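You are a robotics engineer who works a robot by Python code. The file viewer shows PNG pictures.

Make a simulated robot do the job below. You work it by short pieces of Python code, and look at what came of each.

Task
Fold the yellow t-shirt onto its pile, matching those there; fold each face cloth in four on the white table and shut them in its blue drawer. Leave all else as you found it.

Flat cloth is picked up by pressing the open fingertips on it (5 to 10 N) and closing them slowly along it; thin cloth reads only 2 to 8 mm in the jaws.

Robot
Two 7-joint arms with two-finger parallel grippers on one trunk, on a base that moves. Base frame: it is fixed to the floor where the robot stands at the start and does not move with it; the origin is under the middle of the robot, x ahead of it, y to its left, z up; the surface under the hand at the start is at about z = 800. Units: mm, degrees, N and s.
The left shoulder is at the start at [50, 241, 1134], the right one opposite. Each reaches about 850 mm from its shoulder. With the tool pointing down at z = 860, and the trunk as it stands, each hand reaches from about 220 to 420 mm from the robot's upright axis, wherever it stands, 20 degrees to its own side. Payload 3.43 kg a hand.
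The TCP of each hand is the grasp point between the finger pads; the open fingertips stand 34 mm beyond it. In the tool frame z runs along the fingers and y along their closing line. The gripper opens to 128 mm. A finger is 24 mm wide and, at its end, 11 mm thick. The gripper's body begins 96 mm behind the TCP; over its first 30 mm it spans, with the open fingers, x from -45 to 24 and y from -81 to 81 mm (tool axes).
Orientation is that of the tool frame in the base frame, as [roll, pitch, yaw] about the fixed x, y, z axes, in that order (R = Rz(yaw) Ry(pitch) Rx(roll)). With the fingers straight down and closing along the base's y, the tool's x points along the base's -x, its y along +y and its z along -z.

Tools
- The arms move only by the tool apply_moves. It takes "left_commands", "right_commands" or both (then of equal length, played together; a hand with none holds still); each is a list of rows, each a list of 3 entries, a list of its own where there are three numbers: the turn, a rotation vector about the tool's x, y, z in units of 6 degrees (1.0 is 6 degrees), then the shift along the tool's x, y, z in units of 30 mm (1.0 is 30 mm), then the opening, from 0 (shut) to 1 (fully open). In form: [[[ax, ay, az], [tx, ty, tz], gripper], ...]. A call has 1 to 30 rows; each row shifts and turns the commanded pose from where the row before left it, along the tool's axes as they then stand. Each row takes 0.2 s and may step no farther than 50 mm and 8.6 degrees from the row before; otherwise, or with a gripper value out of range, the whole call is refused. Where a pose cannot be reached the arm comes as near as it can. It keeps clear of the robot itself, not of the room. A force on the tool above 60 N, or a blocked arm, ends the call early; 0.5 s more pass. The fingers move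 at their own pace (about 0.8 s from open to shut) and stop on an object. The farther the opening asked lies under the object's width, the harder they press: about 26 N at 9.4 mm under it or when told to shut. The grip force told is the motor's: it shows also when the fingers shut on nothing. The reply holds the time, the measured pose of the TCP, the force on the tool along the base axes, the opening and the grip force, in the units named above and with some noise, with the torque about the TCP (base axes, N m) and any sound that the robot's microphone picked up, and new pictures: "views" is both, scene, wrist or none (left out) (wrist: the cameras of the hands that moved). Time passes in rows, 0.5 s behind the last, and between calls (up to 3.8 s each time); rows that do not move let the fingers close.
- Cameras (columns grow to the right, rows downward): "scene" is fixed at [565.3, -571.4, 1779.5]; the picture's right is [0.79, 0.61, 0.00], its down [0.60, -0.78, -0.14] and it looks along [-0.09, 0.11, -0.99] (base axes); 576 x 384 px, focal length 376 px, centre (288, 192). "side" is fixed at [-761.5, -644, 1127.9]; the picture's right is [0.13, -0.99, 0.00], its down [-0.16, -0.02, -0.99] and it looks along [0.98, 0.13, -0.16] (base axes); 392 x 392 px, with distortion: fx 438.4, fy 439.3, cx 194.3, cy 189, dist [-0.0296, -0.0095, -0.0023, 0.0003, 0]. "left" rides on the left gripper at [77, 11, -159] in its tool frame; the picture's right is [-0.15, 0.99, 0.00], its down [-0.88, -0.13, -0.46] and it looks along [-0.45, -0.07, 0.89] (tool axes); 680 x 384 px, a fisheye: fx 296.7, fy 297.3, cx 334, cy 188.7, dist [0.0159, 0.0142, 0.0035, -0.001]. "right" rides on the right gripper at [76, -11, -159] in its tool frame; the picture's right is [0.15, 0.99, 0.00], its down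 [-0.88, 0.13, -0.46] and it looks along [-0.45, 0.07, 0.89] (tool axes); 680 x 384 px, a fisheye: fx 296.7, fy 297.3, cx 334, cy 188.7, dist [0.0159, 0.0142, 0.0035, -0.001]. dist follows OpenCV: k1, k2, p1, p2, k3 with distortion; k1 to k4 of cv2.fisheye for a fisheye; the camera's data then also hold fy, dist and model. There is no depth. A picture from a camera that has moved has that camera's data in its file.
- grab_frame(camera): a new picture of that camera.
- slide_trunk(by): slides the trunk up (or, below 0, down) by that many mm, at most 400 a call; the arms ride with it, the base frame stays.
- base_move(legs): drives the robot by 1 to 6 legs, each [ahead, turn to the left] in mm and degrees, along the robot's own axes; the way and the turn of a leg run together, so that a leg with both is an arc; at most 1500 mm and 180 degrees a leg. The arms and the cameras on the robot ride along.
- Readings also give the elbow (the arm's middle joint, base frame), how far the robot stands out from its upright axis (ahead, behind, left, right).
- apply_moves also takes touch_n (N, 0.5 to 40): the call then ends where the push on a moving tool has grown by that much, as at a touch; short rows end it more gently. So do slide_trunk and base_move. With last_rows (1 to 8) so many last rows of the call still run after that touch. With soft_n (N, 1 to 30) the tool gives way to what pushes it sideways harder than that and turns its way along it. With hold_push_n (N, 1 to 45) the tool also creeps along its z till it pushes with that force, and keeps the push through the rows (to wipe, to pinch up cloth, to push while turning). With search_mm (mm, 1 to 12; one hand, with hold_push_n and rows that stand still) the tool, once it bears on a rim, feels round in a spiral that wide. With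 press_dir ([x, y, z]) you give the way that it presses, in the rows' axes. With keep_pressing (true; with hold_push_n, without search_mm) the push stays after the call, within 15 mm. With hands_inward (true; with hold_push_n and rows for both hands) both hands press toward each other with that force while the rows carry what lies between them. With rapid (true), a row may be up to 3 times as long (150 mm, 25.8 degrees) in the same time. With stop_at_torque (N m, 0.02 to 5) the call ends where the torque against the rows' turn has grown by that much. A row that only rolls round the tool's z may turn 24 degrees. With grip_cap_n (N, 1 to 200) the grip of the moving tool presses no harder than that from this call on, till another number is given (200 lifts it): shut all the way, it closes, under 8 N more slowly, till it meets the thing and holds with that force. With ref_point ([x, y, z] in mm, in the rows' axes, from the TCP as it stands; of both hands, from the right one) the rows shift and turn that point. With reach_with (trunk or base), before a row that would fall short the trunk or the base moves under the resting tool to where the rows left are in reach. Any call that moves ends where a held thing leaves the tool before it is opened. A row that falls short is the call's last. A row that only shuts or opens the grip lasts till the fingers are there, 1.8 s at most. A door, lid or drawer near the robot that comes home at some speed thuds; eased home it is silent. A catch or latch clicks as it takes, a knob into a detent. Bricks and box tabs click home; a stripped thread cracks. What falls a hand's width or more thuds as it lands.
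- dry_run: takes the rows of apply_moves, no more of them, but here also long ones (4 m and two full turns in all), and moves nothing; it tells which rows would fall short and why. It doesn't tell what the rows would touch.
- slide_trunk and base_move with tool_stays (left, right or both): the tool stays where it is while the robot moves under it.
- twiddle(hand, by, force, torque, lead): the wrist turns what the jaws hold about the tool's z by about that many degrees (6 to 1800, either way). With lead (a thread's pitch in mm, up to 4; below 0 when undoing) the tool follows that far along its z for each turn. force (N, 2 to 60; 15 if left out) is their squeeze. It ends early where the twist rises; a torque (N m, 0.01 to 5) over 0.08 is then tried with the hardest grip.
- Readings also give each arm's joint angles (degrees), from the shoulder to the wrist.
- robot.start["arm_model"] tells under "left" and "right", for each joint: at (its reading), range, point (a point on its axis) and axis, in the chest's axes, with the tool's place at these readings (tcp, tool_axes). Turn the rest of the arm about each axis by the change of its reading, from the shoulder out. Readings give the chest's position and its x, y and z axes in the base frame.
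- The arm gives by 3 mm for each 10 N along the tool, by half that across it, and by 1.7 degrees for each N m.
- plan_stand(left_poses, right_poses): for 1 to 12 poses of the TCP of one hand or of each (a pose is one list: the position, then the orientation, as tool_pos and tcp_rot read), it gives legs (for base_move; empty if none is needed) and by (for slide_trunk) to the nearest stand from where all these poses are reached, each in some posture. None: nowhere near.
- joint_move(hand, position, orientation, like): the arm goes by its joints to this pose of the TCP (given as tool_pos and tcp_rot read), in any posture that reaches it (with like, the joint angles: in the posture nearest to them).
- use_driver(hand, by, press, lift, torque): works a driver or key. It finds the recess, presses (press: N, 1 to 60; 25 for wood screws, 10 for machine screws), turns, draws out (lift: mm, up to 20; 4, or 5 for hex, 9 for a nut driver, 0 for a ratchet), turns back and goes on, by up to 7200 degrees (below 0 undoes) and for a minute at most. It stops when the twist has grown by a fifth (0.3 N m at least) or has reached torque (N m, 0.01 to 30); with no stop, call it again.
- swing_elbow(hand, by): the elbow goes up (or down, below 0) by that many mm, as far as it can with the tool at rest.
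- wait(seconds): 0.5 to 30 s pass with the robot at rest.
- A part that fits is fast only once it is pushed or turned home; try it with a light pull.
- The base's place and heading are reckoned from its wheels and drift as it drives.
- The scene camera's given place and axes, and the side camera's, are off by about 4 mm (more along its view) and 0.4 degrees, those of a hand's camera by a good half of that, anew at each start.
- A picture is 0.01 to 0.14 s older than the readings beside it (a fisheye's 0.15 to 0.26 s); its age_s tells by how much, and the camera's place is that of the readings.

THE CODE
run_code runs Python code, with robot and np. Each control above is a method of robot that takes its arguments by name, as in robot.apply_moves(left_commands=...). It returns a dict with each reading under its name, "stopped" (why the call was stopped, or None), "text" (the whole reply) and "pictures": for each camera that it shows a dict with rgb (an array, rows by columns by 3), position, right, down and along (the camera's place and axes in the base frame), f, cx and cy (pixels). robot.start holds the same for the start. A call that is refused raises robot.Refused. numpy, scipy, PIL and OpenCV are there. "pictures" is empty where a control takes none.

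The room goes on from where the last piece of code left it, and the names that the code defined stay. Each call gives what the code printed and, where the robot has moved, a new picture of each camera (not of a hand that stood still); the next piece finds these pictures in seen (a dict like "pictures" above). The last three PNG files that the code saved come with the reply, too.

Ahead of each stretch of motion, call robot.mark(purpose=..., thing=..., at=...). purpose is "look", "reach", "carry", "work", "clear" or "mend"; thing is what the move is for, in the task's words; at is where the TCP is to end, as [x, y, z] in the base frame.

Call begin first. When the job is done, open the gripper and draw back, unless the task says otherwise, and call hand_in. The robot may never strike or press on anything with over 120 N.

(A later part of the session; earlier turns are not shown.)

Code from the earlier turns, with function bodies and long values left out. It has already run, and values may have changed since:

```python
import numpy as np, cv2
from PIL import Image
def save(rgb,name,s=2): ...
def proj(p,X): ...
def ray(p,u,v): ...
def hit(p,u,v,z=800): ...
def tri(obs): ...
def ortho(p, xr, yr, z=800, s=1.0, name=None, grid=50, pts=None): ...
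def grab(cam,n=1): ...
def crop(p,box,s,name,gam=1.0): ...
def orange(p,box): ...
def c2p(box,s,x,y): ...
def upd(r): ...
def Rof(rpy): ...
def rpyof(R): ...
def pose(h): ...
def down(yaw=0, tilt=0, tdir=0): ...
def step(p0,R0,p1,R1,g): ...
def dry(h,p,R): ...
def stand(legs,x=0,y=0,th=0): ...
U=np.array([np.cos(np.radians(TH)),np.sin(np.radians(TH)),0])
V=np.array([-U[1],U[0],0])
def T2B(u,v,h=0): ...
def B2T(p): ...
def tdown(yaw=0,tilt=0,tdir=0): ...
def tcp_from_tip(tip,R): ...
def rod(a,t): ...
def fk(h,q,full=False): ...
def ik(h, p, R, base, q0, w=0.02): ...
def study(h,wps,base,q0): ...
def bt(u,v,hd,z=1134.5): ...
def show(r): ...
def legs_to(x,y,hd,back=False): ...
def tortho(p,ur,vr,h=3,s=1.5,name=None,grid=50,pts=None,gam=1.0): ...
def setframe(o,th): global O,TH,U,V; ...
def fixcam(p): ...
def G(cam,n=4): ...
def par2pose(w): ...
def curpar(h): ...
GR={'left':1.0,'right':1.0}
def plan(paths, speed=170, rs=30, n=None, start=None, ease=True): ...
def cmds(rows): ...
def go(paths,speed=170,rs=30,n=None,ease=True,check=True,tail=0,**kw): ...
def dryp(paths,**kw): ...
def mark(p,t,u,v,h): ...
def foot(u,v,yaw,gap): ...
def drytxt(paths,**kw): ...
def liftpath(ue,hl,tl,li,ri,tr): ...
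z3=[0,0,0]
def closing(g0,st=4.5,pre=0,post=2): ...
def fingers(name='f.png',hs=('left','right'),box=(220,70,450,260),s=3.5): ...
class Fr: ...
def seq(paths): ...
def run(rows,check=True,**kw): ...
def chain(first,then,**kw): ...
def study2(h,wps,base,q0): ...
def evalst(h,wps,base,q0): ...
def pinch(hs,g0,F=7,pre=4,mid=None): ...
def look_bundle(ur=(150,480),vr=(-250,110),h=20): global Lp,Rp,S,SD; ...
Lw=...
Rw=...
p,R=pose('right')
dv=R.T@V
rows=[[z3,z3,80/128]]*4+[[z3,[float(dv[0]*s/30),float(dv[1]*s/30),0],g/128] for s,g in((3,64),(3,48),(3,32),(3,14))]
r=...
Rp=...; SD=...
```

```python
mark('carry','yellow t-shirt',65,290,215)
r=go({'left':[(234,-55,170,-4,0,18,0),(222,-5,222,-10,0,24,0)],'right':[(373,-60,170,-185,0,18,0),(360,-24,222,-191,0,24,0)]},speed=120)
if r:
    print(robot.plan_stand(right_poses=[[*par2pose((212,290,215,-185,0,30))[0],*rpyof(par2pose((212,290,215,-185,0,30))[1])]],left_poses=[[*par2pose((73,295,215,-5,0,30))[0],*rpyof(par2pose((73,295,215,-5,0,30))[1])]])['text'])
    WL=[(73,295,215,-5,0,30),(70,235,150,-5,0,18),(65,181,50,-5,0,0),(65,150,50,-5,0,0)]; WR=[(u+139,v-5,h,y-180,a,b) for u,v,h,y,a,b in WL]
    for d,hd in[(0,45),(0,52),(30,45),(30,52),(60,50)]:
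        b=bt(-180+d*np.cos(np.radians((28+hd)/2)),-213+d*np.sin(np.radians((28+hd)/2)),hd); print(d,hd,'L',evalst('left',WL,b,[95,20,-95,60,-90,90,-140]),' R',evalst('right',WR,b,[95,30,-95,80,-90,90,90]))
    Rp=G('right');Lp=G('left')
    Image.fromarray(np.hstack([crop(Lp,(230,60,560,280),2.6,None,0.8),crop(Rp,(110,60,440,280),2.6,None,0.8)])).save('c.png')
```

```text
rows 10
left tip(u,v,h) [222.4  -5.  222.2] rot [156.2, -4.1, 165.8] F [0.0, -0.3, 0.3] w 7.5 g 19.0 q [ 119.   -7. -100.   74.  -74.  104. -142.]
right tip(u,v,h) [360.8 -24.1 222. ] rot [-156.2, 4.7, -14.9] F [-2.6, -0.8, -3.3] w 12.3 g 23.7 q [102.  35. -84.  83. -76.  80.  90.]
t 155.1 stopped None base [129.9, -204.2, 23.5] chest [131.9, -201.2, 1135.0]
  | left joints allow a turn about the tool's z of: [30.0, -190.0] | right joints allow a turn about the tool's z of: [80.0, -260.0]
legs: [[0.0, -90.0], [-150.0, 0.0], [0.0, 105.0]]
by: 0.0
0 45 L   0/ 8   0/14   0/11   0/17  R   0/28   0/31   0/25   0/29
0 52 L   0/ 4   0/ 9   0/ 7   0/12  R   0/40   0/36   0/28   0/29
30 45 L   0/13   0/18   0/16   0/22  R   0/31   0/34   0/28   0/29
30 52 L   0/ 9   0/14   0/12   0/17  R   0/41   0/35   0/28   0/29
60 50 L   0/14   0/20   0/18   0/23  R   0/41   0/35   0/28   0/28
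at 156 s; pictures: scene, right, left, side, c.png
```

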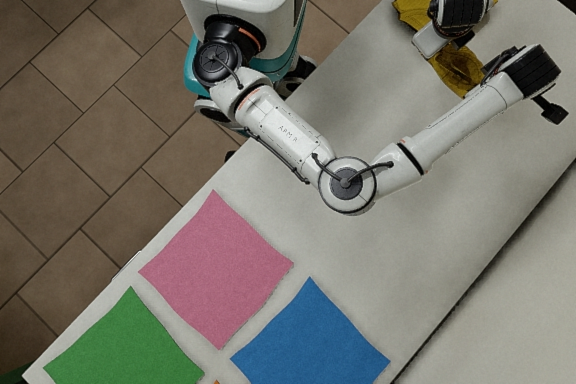

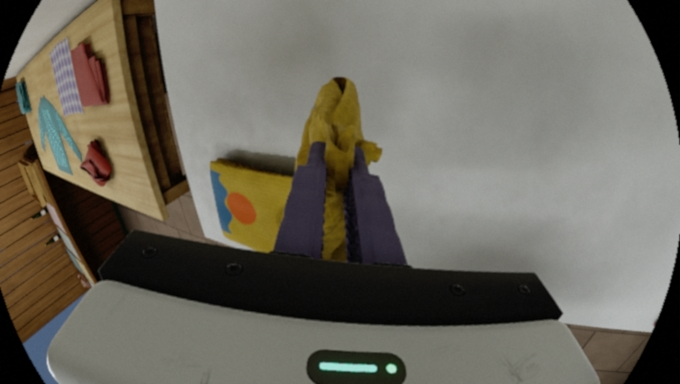

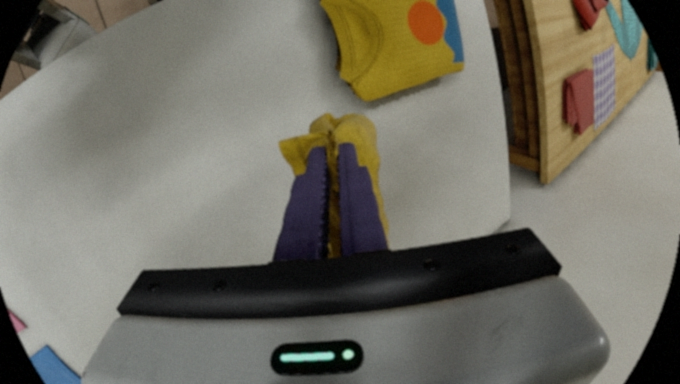

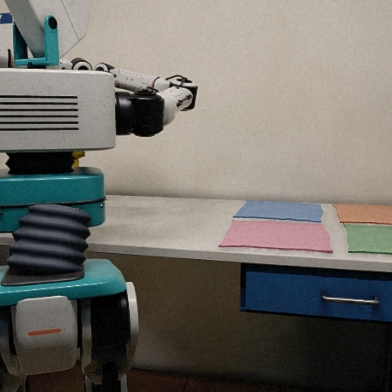

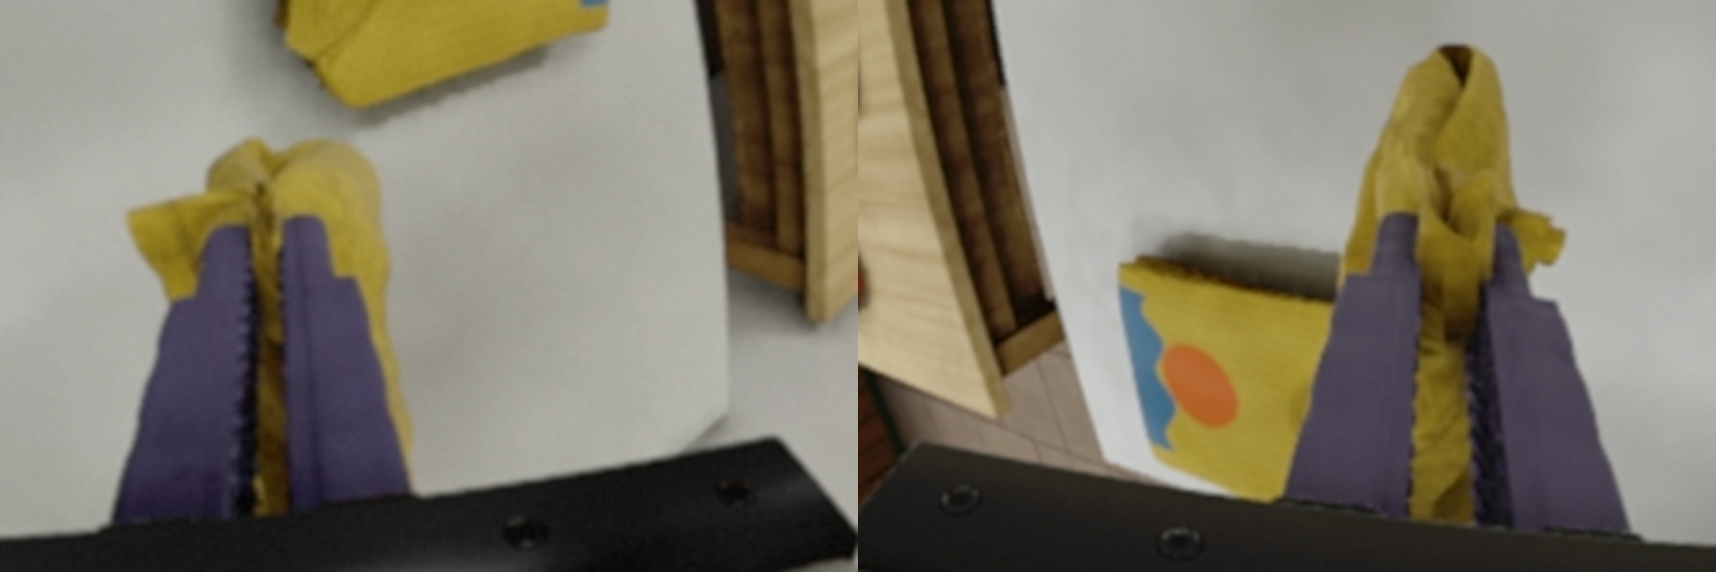

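```python
def onsphere(p,u,v,c,rad):
    d=ray(p,u,v); o=np.asarray(p['position']); b=d@(o-c); t=-b+np.sqrt(b*b-((o-c)@(o-c)-rad**2)); return o+t*d
p,R=pose('right'); tip=p+34*R[:,2]
for rad in (155,170): print(B2T(onsphere(Rp,338,77,tip,rad)))
r=upd(robot.base_move(legs=[[0,17.5]])); show(r)
Rp=G('right');Lp=G('left');S=G('scene')
Image.fromarray(np.hstack([tortho(Lp,(0,300),(60,400),33,2.5,None,25),tortho(Rp,(0,300),(60,400),33,2.5,None,25)])).save('b.png')
```

```text
[403.61008554  30.65298696  83.45505135]
[401.99386034  37.07537209  68.83102353]
left tip(u,v,h) [204.9  25.8 221.9] rot [156.1, -4.2, 170.4] F [-0.1, -0.2, 0.3] w 7.5 g 18.7 q [ 119.   -7. -100.   74.  -74.  104. -142.]
right tip(u,v,h) [344.2  17.6 221.4] rot [-156.3, 4.6, -10.4] F [-2.5, -0.9, -3.3] w 12.3 g 23.8 q [102.  35. -84.  83. -77.  80.  90.]
t 159.0 stopped stopped in leg 1: the robot was blocked (the scanner: something stands in the base's way); the commanded pose is now the measured one base [130.4, -202.3, 28.1] chest [131.8, -201.2, 1135.0]
  | stops so far: 1 | stopped in leg 1: the robot was blocked (the scanner: something stands in the base's way); the commanded pose is now the measured one
at 159 s; pictures: scene, right, left, side, b.png
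```

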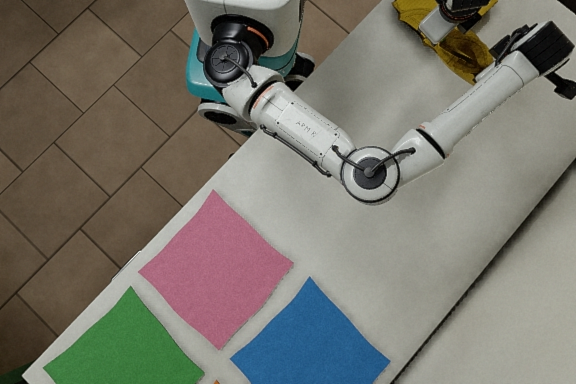

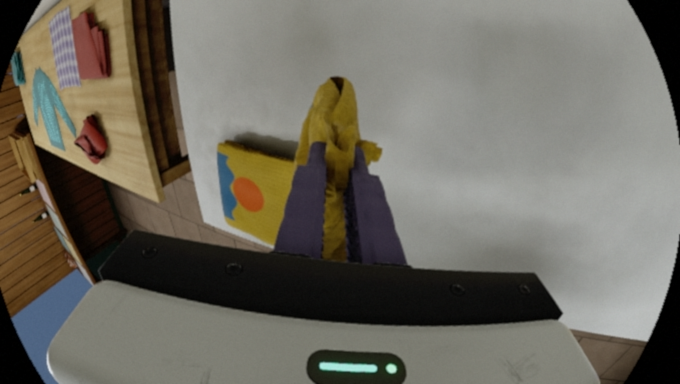

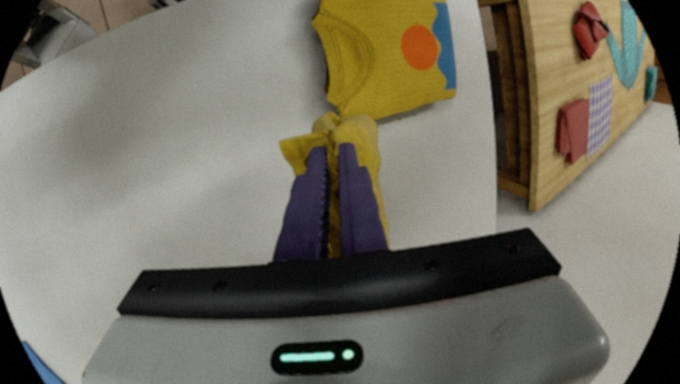

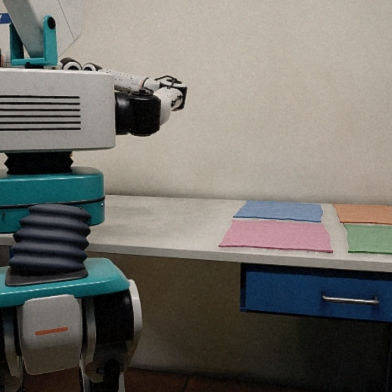

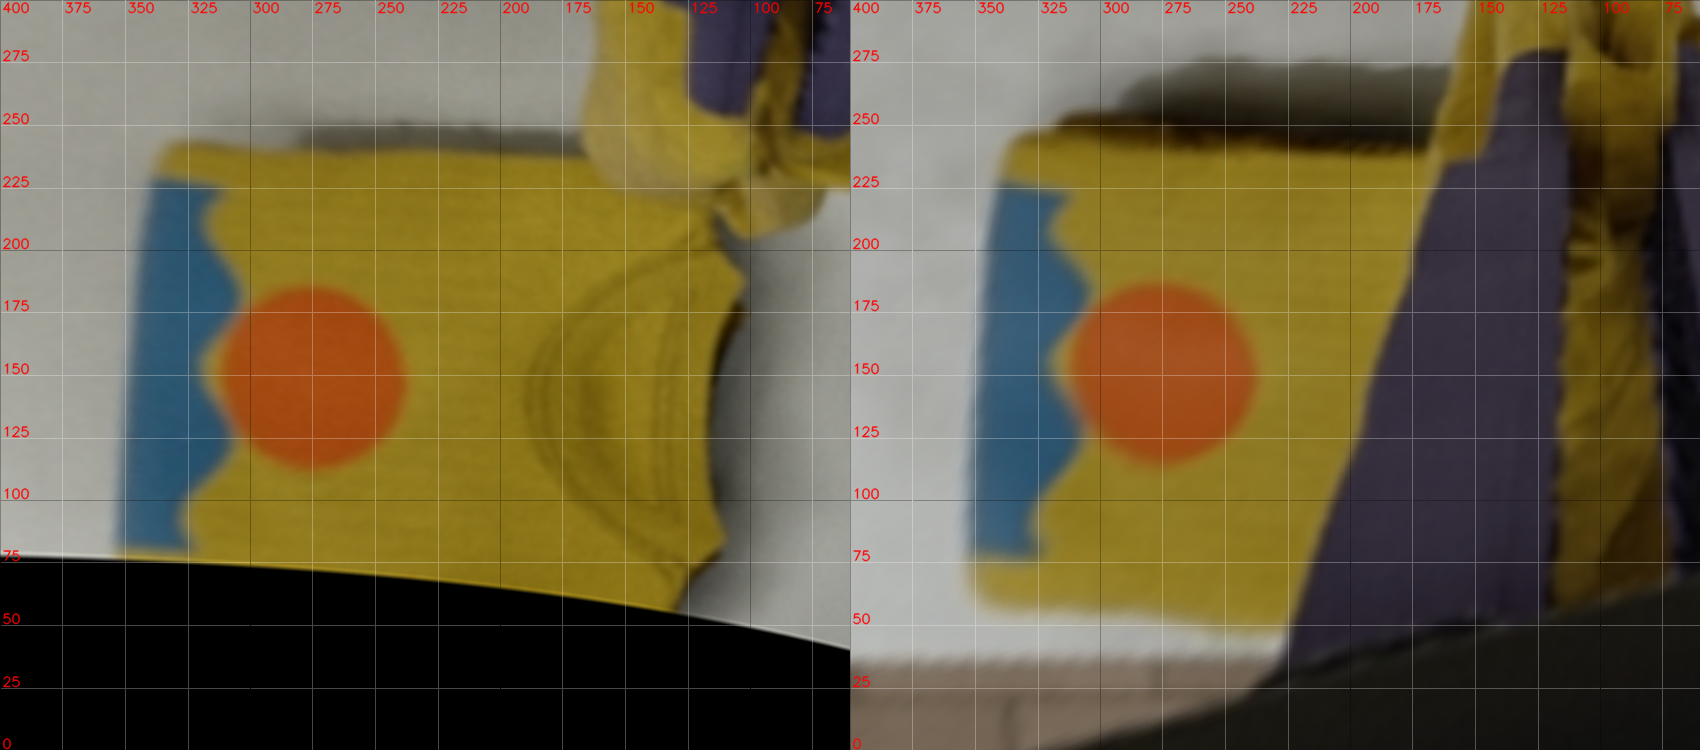

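```python
def both(ws,du=139,dv=-8): return {'left':[(u,v,h,y,a,b,g) for u,v,h,y,a,b,g in ws],'right':[(u+du,v+dv,h,y-180,a,b,g) for u,v,h,y,a,b,g in ws]}
for ln in (24,30):
    ws=[(130,150,235,-5,0,ln,0),(73,262,215,-5,0,ln+4,0),(73,266,190,-5,0,ln+4,0),(69,218,150,-5,0,18,0),(66,188,105,-5,0,8,0),(66,183,50,-5,0,0,0),(64,155,50,-5,0,0,0)]
    print(drytxt(both(ws)))
```

```text
right hand would fall short: row 15 (row 15: the arm would meet the robot's body; short by 15.0 mm and 2.0 degrees; no clear 
right hand would fall short: row 16 (row 16: the arm would meet the robot's body; short by 14.0 mm and 2.0 degrees; no clear
at 159 s; pictures: scene, side
```

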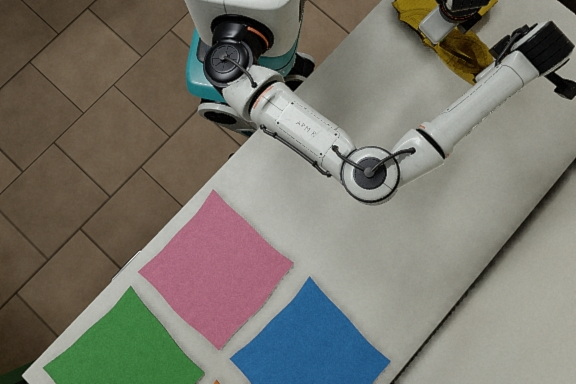

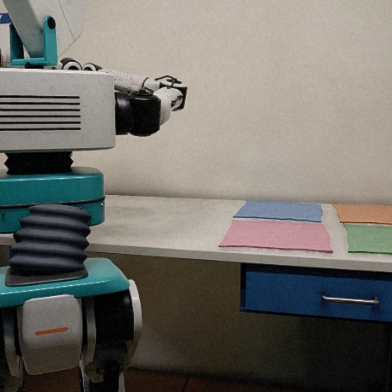

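```python
def both(ws,du=139,dv=-8,sp=0): return {'left':[(u,v,h,y,a+sp,b,g) for u,v,h,y,a,b,g in ws],'right':[(u+du,v+dv,h,y-180,a-sp,b,g) for u,v,h,y,a,b,g in ws]}
ws=[(130,150,235,-5,0,24,0),(73,262,215,-5,0,28,0),(73,266,190,-5,0,28,0),(69,218,150,-5,0,18,0),(66,188,105,-5,0,8,0),(66,183,50,-5,0,0,0),(64,155,50,-5,0,0,0)]
rows,_=plan(both(ws)); print(robot.dry_run(**cmds(rows))['text'])
for sp in (3,6): print(sp,drytxt(both(ws,sp=sp)))
print(drytxt(both(ws[:-1])))
ws2=ws[:-2]+[(66,183,50,-5,0,3,0),(64,155,50,-5,0,3,0)]
print(drytxt(both(ws2,sp=3)))
print(drytxt({'right':both(ws)['right']}))
```

```text
right hand would fall short: row 15 (row 15: the arm would meet the robot's body; short by 15.0 mm and 2.0 degrees; no clear posture reaches the last pose from here; it does with the base 200.0 mm ahead and 0.0 to the left; it does with the tool turned by [17.0, -25.0, 0.0] degrees about the base axes; with reach_with the robot looks for a place from which the rows are in reach)
3 right hand would fall short: row 15 (row 15: the arm would meet the robot's body; short by 17.0 mm and 2.0 degrees; no clear 
6 right hand would fall short: row 15 (row 15: the arm would meet the robot's body; short by 21.0 mm and 3.0 degrees; no clear 
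right hand would fall short: row 16 (row 16: the arm would meet the robot's body; short by 13.0 mm and 2.0 degrees; no clear 
every row is in reach
right hand would fall short: row 5, 6, 7, 8, 9, 12, 13, 15, 16, 17 (row 5: the arm would meet the other arm; short by 11.0 mm
at 159 s; pictures: scene, side
```

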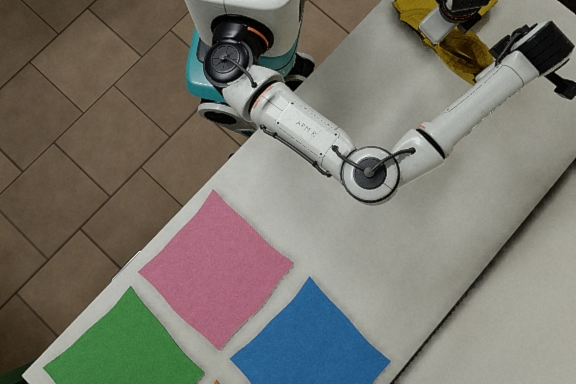

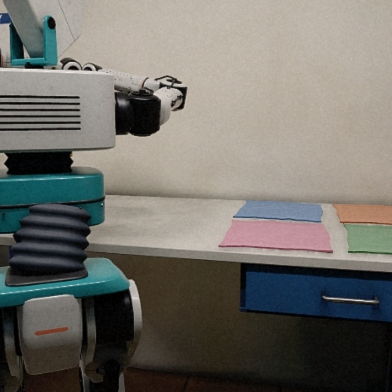

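```python
mark('carry','yellow t-shirt',73,266,200)
r=go(both([(125,150,232,-5,0,25,0),(76,250,220,-5,0,28,0),(73,266,200,-5,0,28,0)]),speed=110)
if r:
    Rp=G('right');Lp=G('left');S=G('scene')
    p,R=pose('right'); tip=p+34*R[:,2]
    Image.fromarray(np.hstack([crop(Lp,(170,30,500,280),2.6,None,0.8),crop(Rp,(170,30,500,280),2.6,None,0.8)])).save('c.png')
    Image.fromarray(np.hstack([tortho(Lp,(0,300),(60,400),35,2.5,None,25),tortho(Rp,(0,300),(60,400),35,2.5,None,25)])).save('b.png')
```

```text
rows 16
left tip(u,v,h) [ 73.  265.6 199.3] rot [152.2, -2.2, 170.6] F [-1.4, -0.8, 1.5] w 7.5 g 18.9 q [ 126.   39. -114.  112.  -88.   96. -152.]
right tip(u,v,h) [211.9 257.8 200.2] rot [-152.0, 2.5, -9.1] F [-0.5, -2.9, -0.2] w 12.0 g 23.8 q [101.  -9. -86.  50. -84.  70.  98.]
t 162.6 stopped None base [130.4, -202.3, 28.1] chest [131.8, -201.1, 1135.6]
  | left joints allow a turn about the tool's z of: [20.0, -320.0] | right joints allow a turn about the tool's z of: [70.0, -270.0] | stops so far: 1
at 168 s; pictures: scene, right, left, side, c.png, b.png
```

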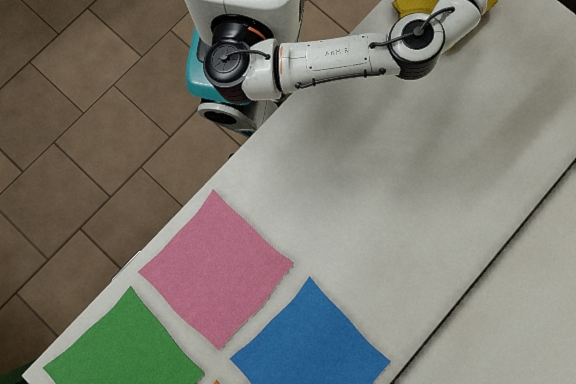

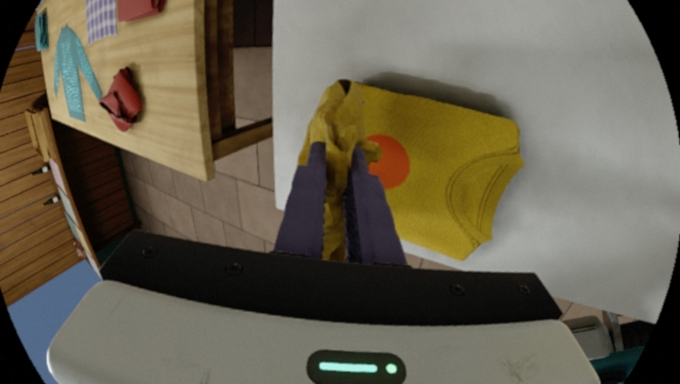

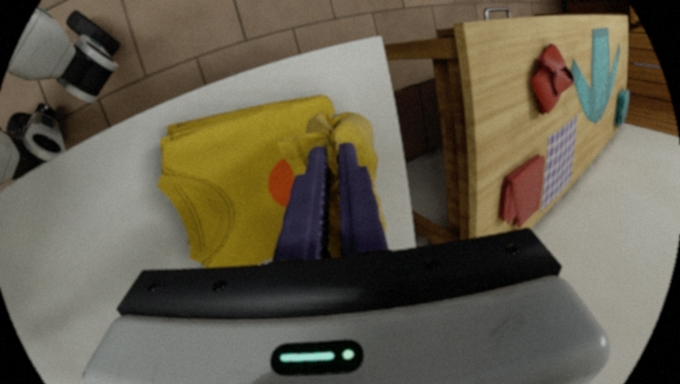

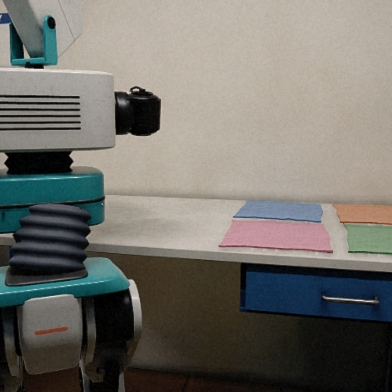

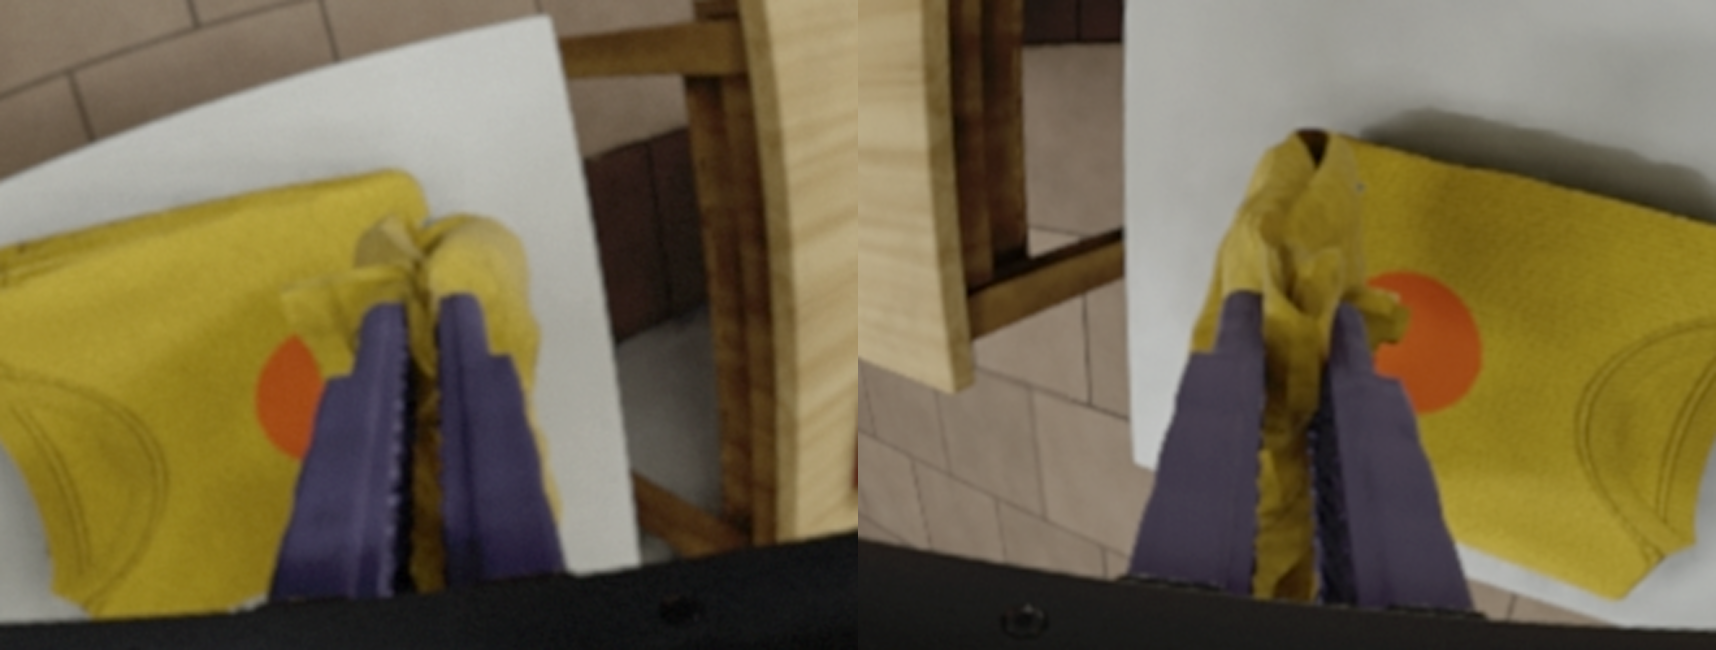

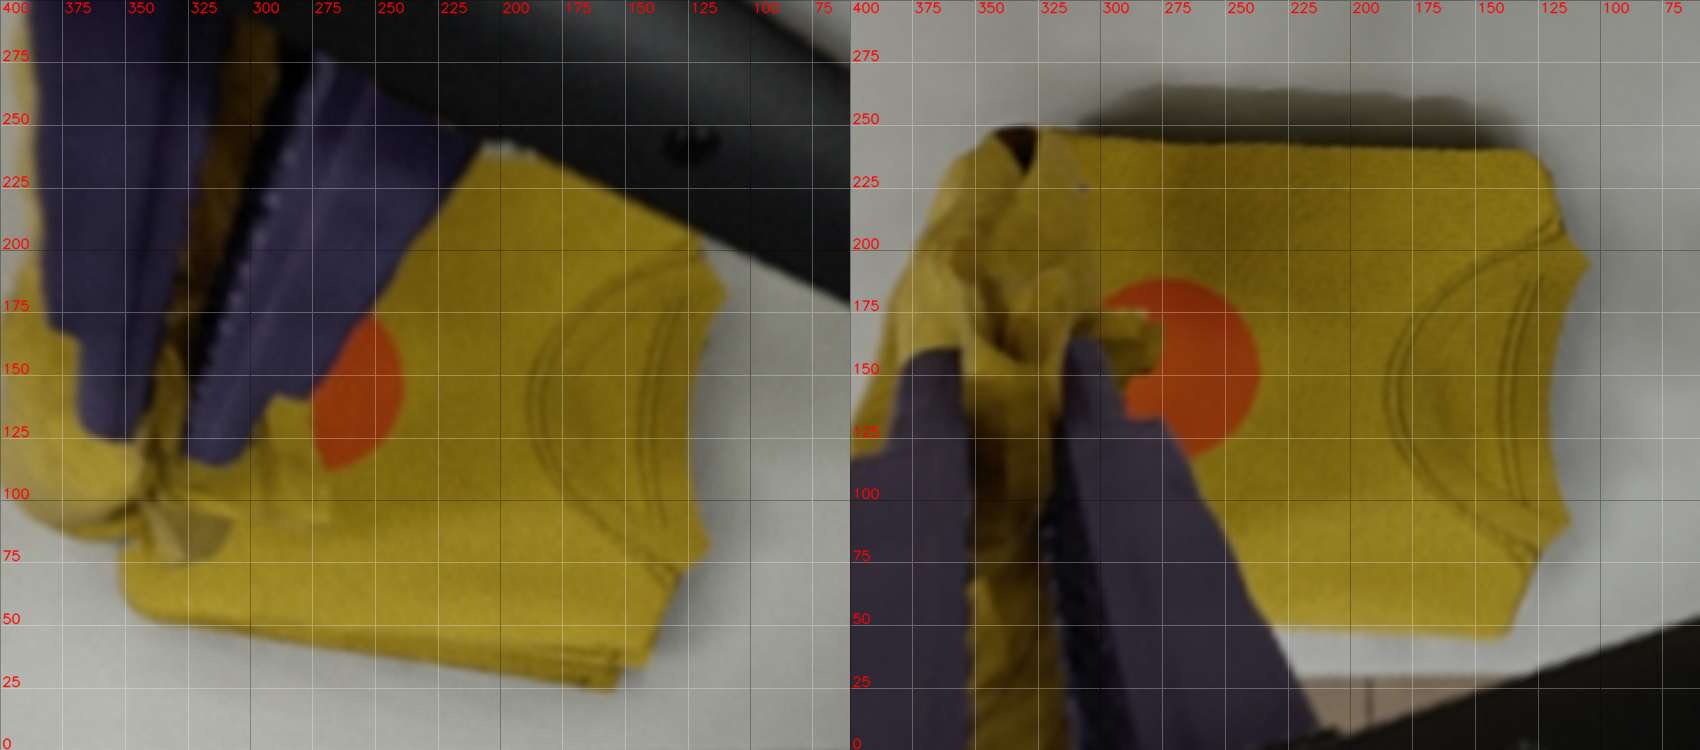

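```python
mark('carry','yellow t-shirt',65,183,54)
r=go(both([(70,254,185,-5,0,26,0),(68,220,152,-5,0,19,0),(66,192,105,-5,0,11,0),(65,183,54,-5,0,5,0)],sp=0),speed=80)
def look_pile(h=50):
    global S,SD,Rp,Lp
    Rp=G('right');Lp=G('left');S=G('scene')
    Image.fromarray(np.hstack([crop(Lp,(230,60,560,280),2.6,None,0.8),crop(Rp,(110,60,440,280),2.6,None,0.8)])).save('c.png')
    pp=[(58,345),(47,230),(40,142),(84,110),(186,102),(238,135),(243,320),(240,338),(150,348)]
    Image.fromarray(np.hstack([tortho(Lp,(0,300),(60,400),h,2.5,None,25,pp),tortho(Rp,(0,300),(60,400),h,2.5,None,25,pp)])).save('b.png')
if r: look_pile(45)
```

```text
rows 13
left tip(u,v,h) [ 65.3 183.2  55. ] rot [174.8, -0.3, 170.4] F [-0.2, 0.1, 2.3] w 7.5 g 18.3 q [ 109.   43. -114.  115.  -87.   77. -148.]
right tip(u,v,h) [204.  174.7  54.7] rot [-174.8, 0.3, -10.0] F [-3.0, -1.4, 0.7] w 12.0 g 23.6 q [ 92. -13. -97.  47. -84.  81.  98.]
t 172.6 stopped None base [130.4, -202.3, 28.1] chest [131.5, -201.4, 1134.8]
  | left joints allow a turn about the tool's z of: [20.0, -320.0] | right joints allow a turn about the tool's z of: [70.0, -270.0] | stops so far: 1
at 173 s; pictures: scene, right, left, side, c.png, b.png
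```

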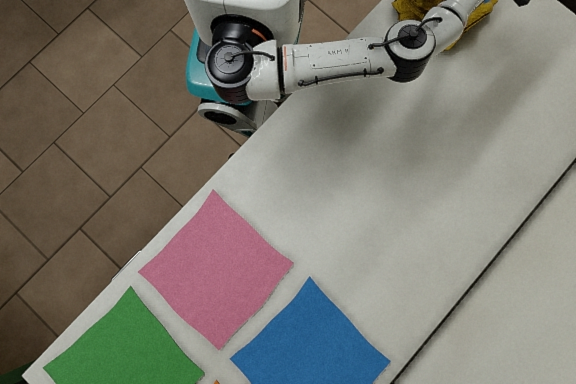

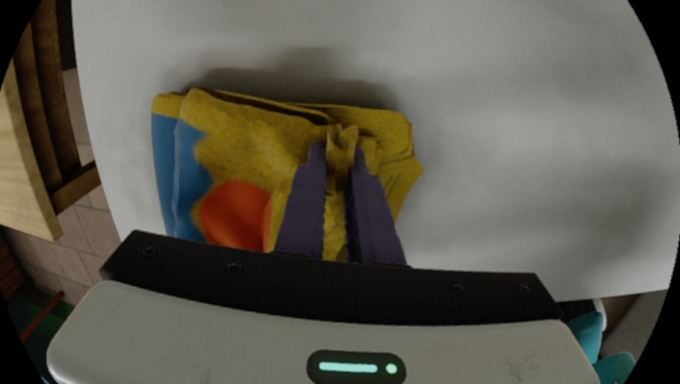

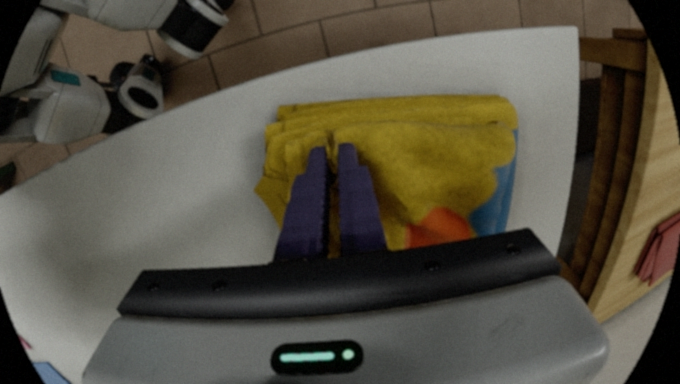

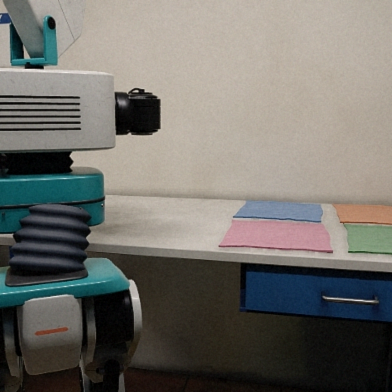

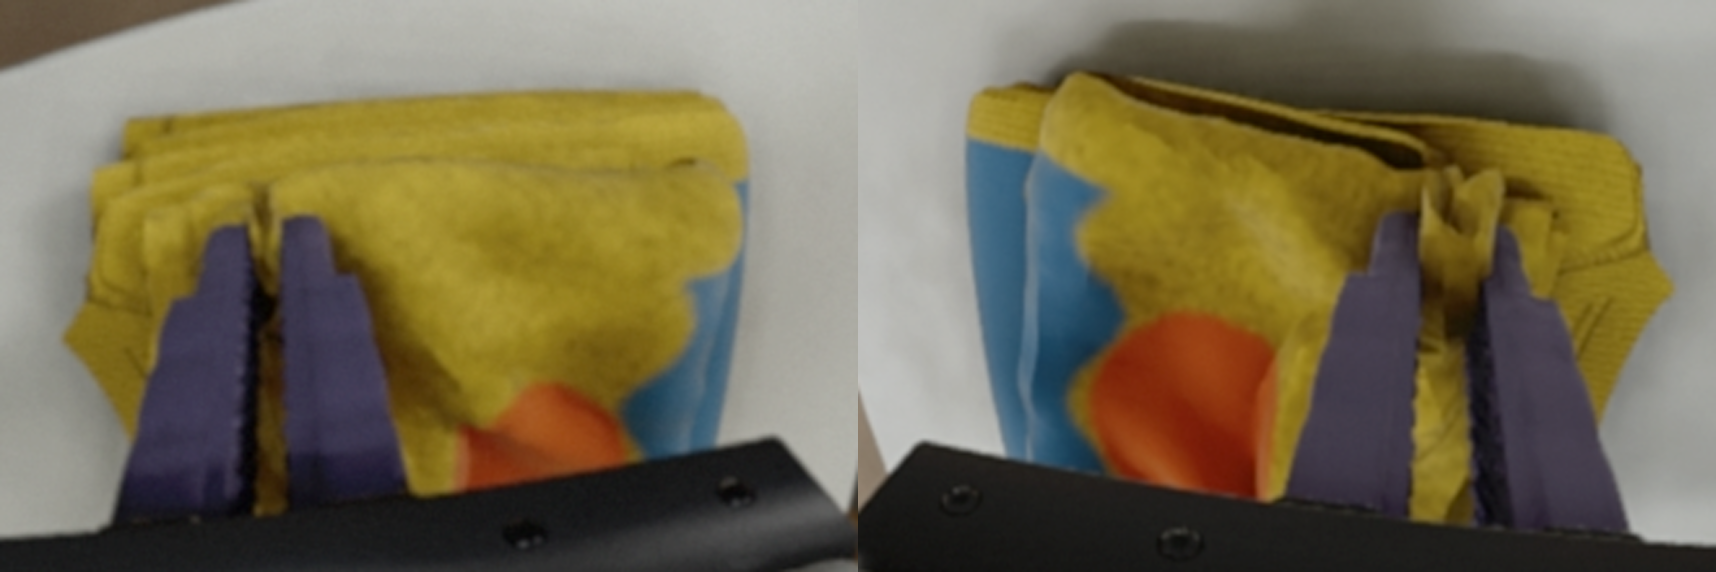

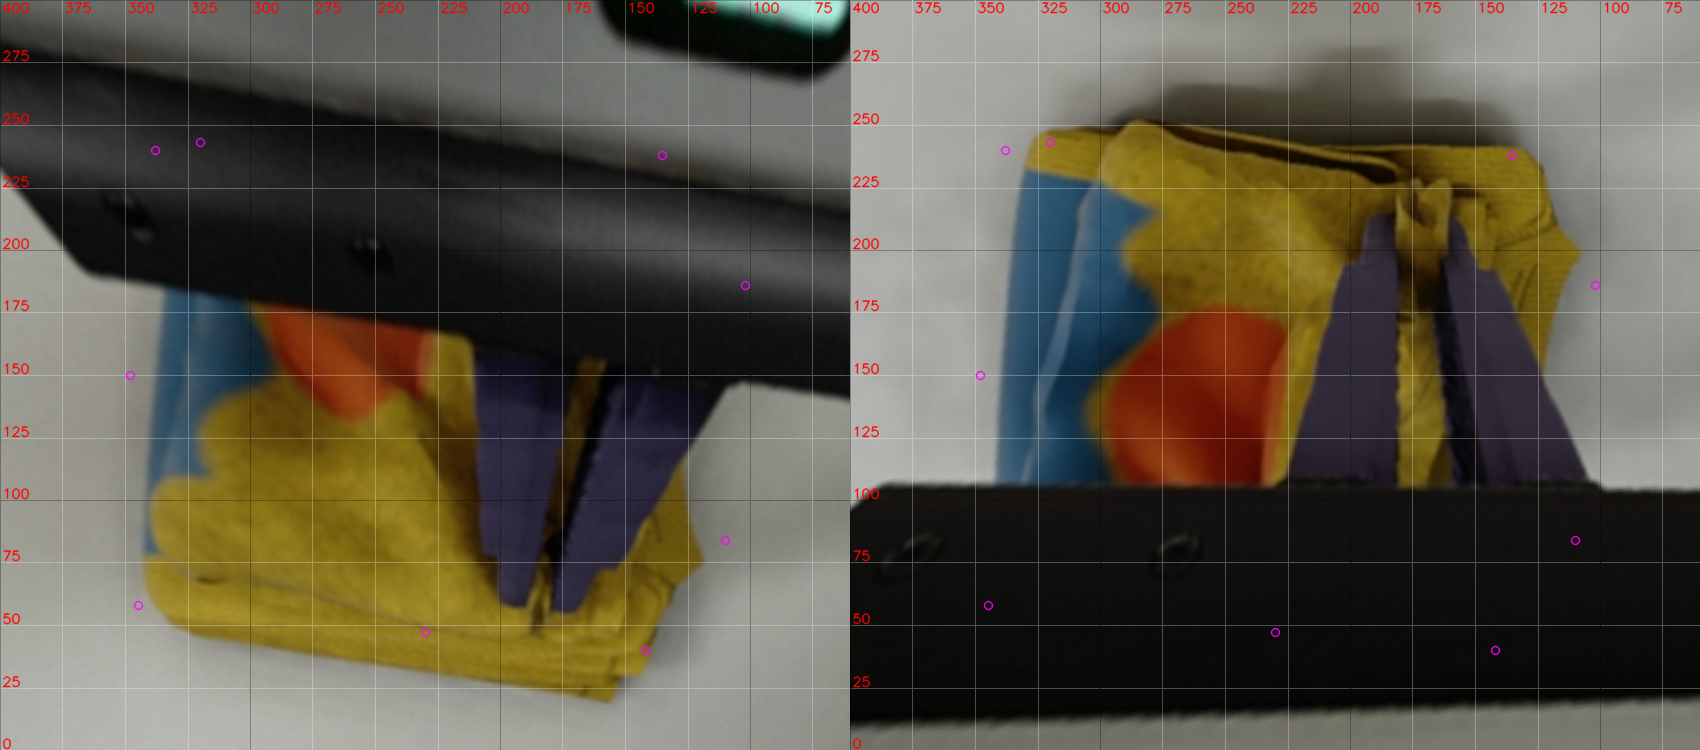

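```python
mark('mend','yellow t-shirt',64,198,50)
L=[(66,192,105,-5,0,11,0),(68,222,160,-4,0,20,0),(68,262,200,-1,0,28,0),(67,274,188,0,0,28,0),(66,236,150,0,0,19,0),(65,208,103,0,0,11,0),(64,198,52,0,0,6,0)]
Rw=[(205,183,100,-185,0,11,0),(207,213,150,-184,0,20,0),(207,260,188,-181,0,28,0),(206,275,174,-180,0,28,0),(205,240,140,-180,0,20,0),(204,213,98,-180,0,13,0),(203,203,52,-180,0,8,0)]
r=go({'left':L,'right':Rw},speed=100)
if r: look_pile(45)
```

```text
rows 20
left tip(u,v,h) [ 64.1 197.9  52. ] rot [174.0, -0.1, 175.1] F [0.2, -0.6, 2.8] w 6.9 g 17.3 q [ 108.   44. -115.  114.  -88.   77. -146.]
right tip(u,v,h) [203.4 203.5  51.6] rot [-172.1, 0.1, -4.8] F [-1.1, -0.5, 2.1] w 11.7 g 22.9 q [ 88. -18. -90.  37. -91.  81.  88.]
t 177.4 stopped None base [130.4, -202.3, 28.1] chest [131.6, -201.4, 1134.6]
  | left joints allow a turn about the tool's z of: [20.0, -320.0] | right joints allow a turn about the tool's z of: [0.0, -260.0] | stops so far: 1
at 179 s; pictures: scene, right, left, side, c.png, b.png
```

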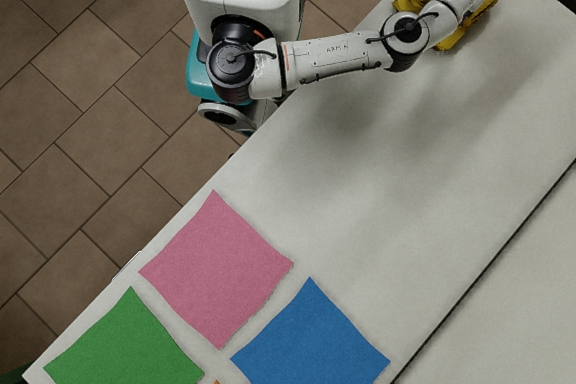

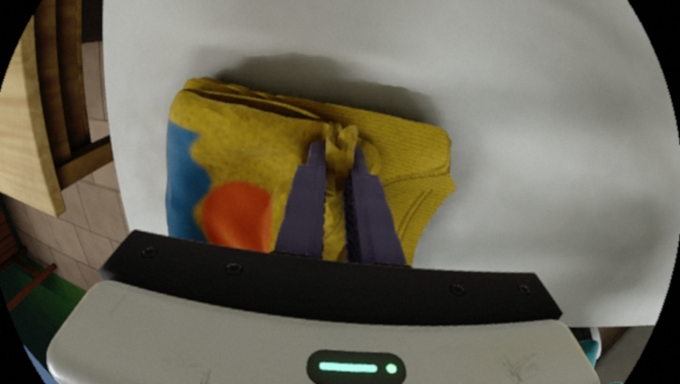

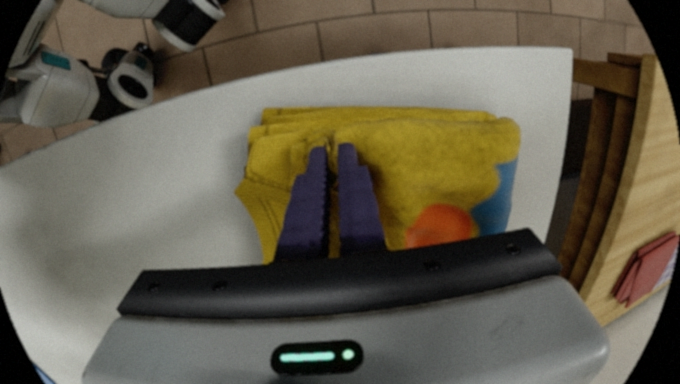

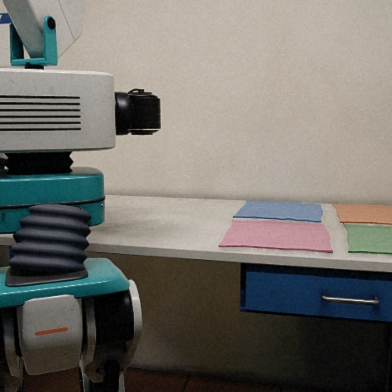

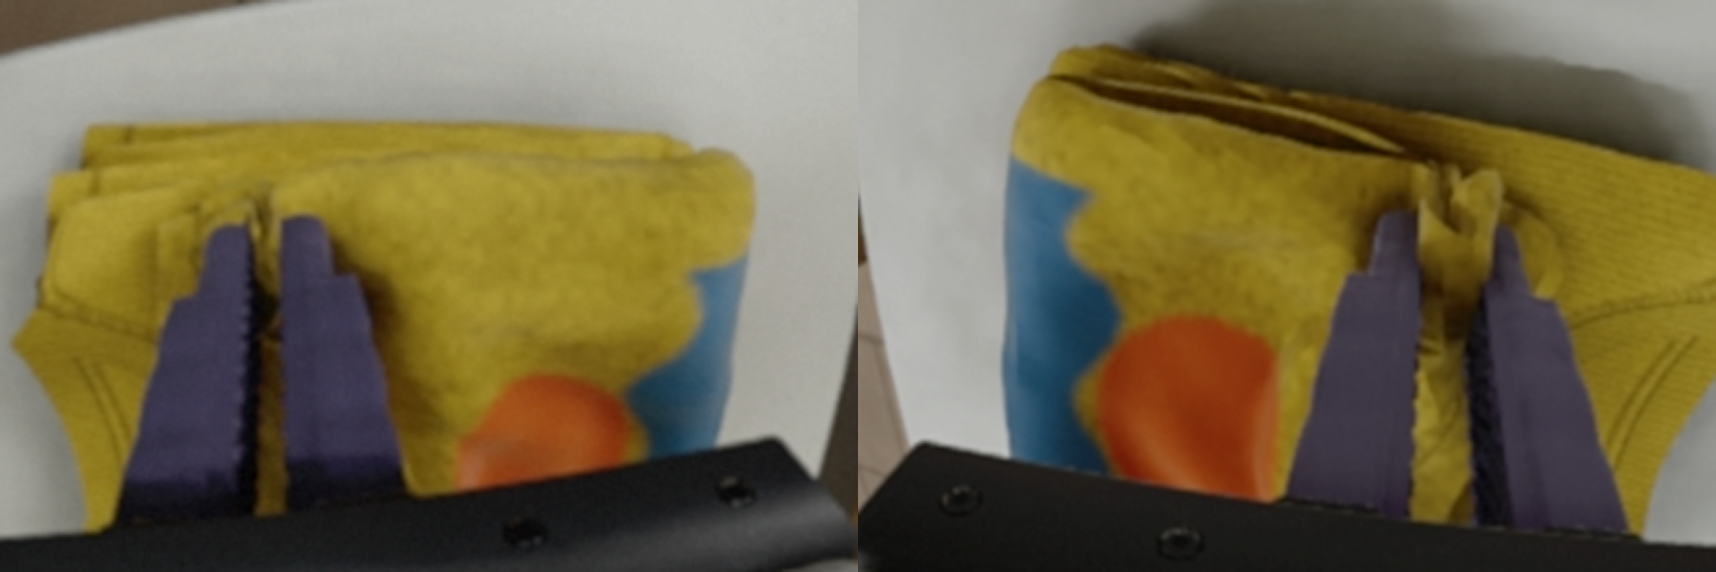

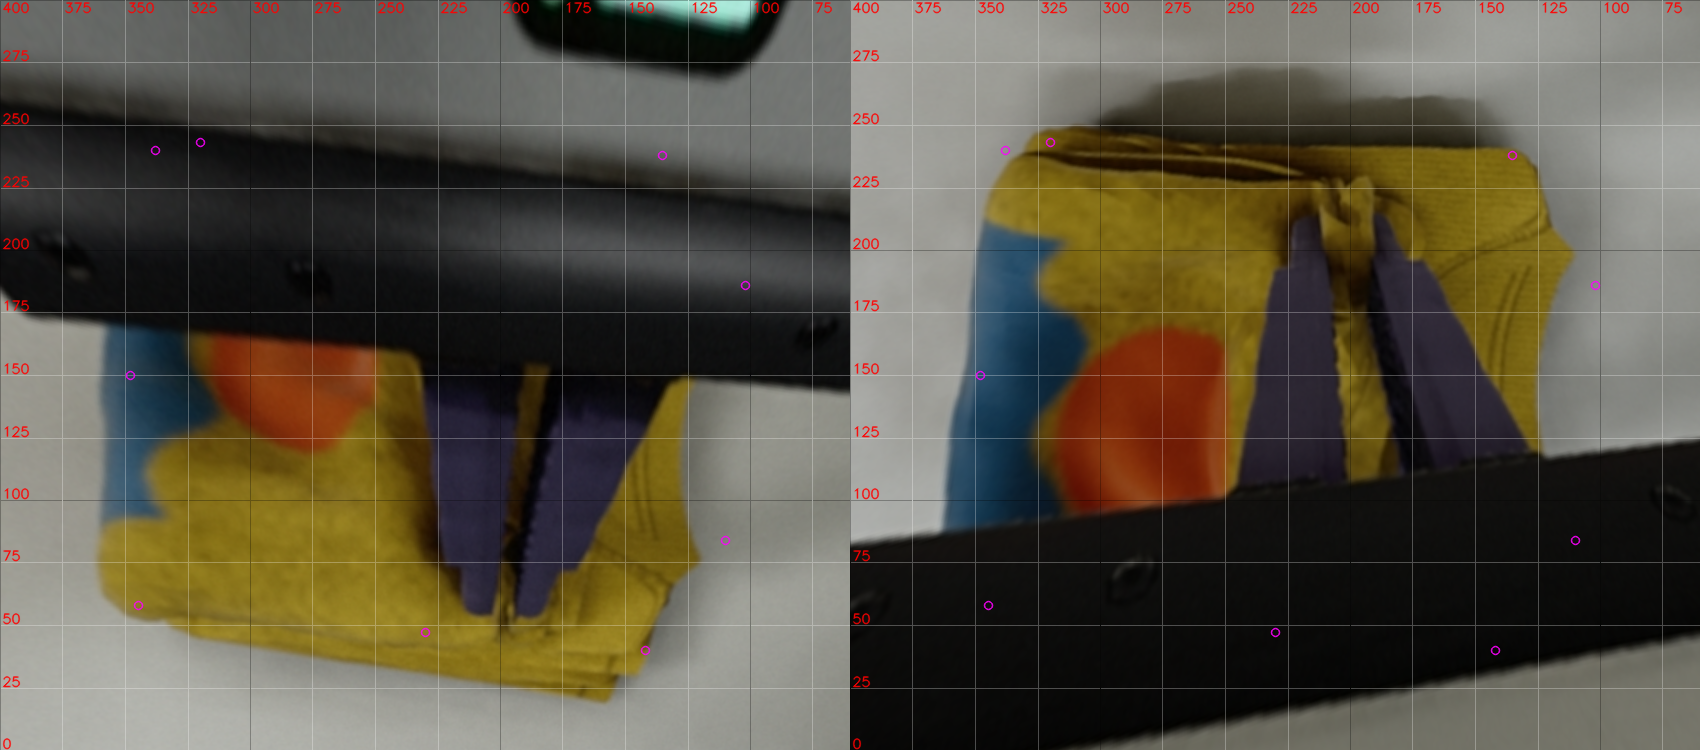

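```python
mark('clear','yellow t-shirt',64,172,46)
r=go({'left':[(64,197,48,0,0,2,0)],'right':[(203,202,48,-180,0,3,0)]},n=2)
def spread(h,g0,g1,n,d,extra=0):
    p,R=pose(h); dv=R.T@d; dv[2]=0; dv/=np.linalg.norm(dv); gs=np.linspace(g0,g1,n+1)[1:]; s=((g1-g0)/2+extra)/n
    return [[z3,z3,0]]*2+[[z3,[float(dv[0]*0.5/30),float(dv[1]*0.5/30),0],float(gs[0]/128)]]+[[z3,[float(dv[0]*s/30),float(dv[1]*s/30),0],float(gs[min(i+1,n-1)]/128)] for i in range(n)]
d=-(V*np.cos(np.radians(3))+U*np.sin(np.radians(3)))
r=upd(robot.apply_moves(left_commands=spread('left',7,58,6,d,2),right_commands=spread('right',12,82,6,d,2),hold_push_n=3)); show(r)
GR.update(left=58/128,right=82/128)
look_pile(45)
```

```text
rows 2
left tip(u,v,h) [ 63.8 197.8  47.9] rot [177.8, -0.1, 175.1] F [-0.5, -0.2, 3.5] w 6.9 g 17.4 q [ 107.   46. -114.  112.  -85.   76. -150.]
right tip(u,v,h) [203.3 203.5  51.7] rot [-172.1, 0.1, -4.8] F [-0.9, -0.5, 1.7] w 11.7 g 22.8 q [ 88. -18. -90.  37. -91.  81.  88.]
t 180.1 stopped None base [130.4, -202.3, 28.1] chest [131.5, -201.3, 1134.6]
  | left joints allow a turn about the tool's z of: [20.0, -330.0] | right joints allow a turn about the tool's z of: [80.0, -260.0] | stops so far: 1
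left tip(u,v,h) [ 62.5 169.5  42.7] rot [177.9, -0.2, 175.3] F [-1.0, 1.3, 0.9] w 57.9 g 0.5 q [ 106.   43. -114.  115.  -86.   75. -144.]
right tip(u,v,h) [202.  166.1  44.8] rot [-172.1, 0.2, -4.8] F [0.8, 0.4, -1.4] w 81.6 g 0.2 q [ 88.  -7. -92.  57. -92.  80.  97.]
t 187.5 stopped None base [130.4, -202.3, 28.1] chest [131.7, -201.2, 1134.6]
  | left joints allow a turn about the tool's z of: [20.0, -320.0] | right joints allow a turn about the tool's z of: [70.0, -260.0] | stops so far: 1
at 193 s; pictures: scene, right, left, side, c.png, b.png
```

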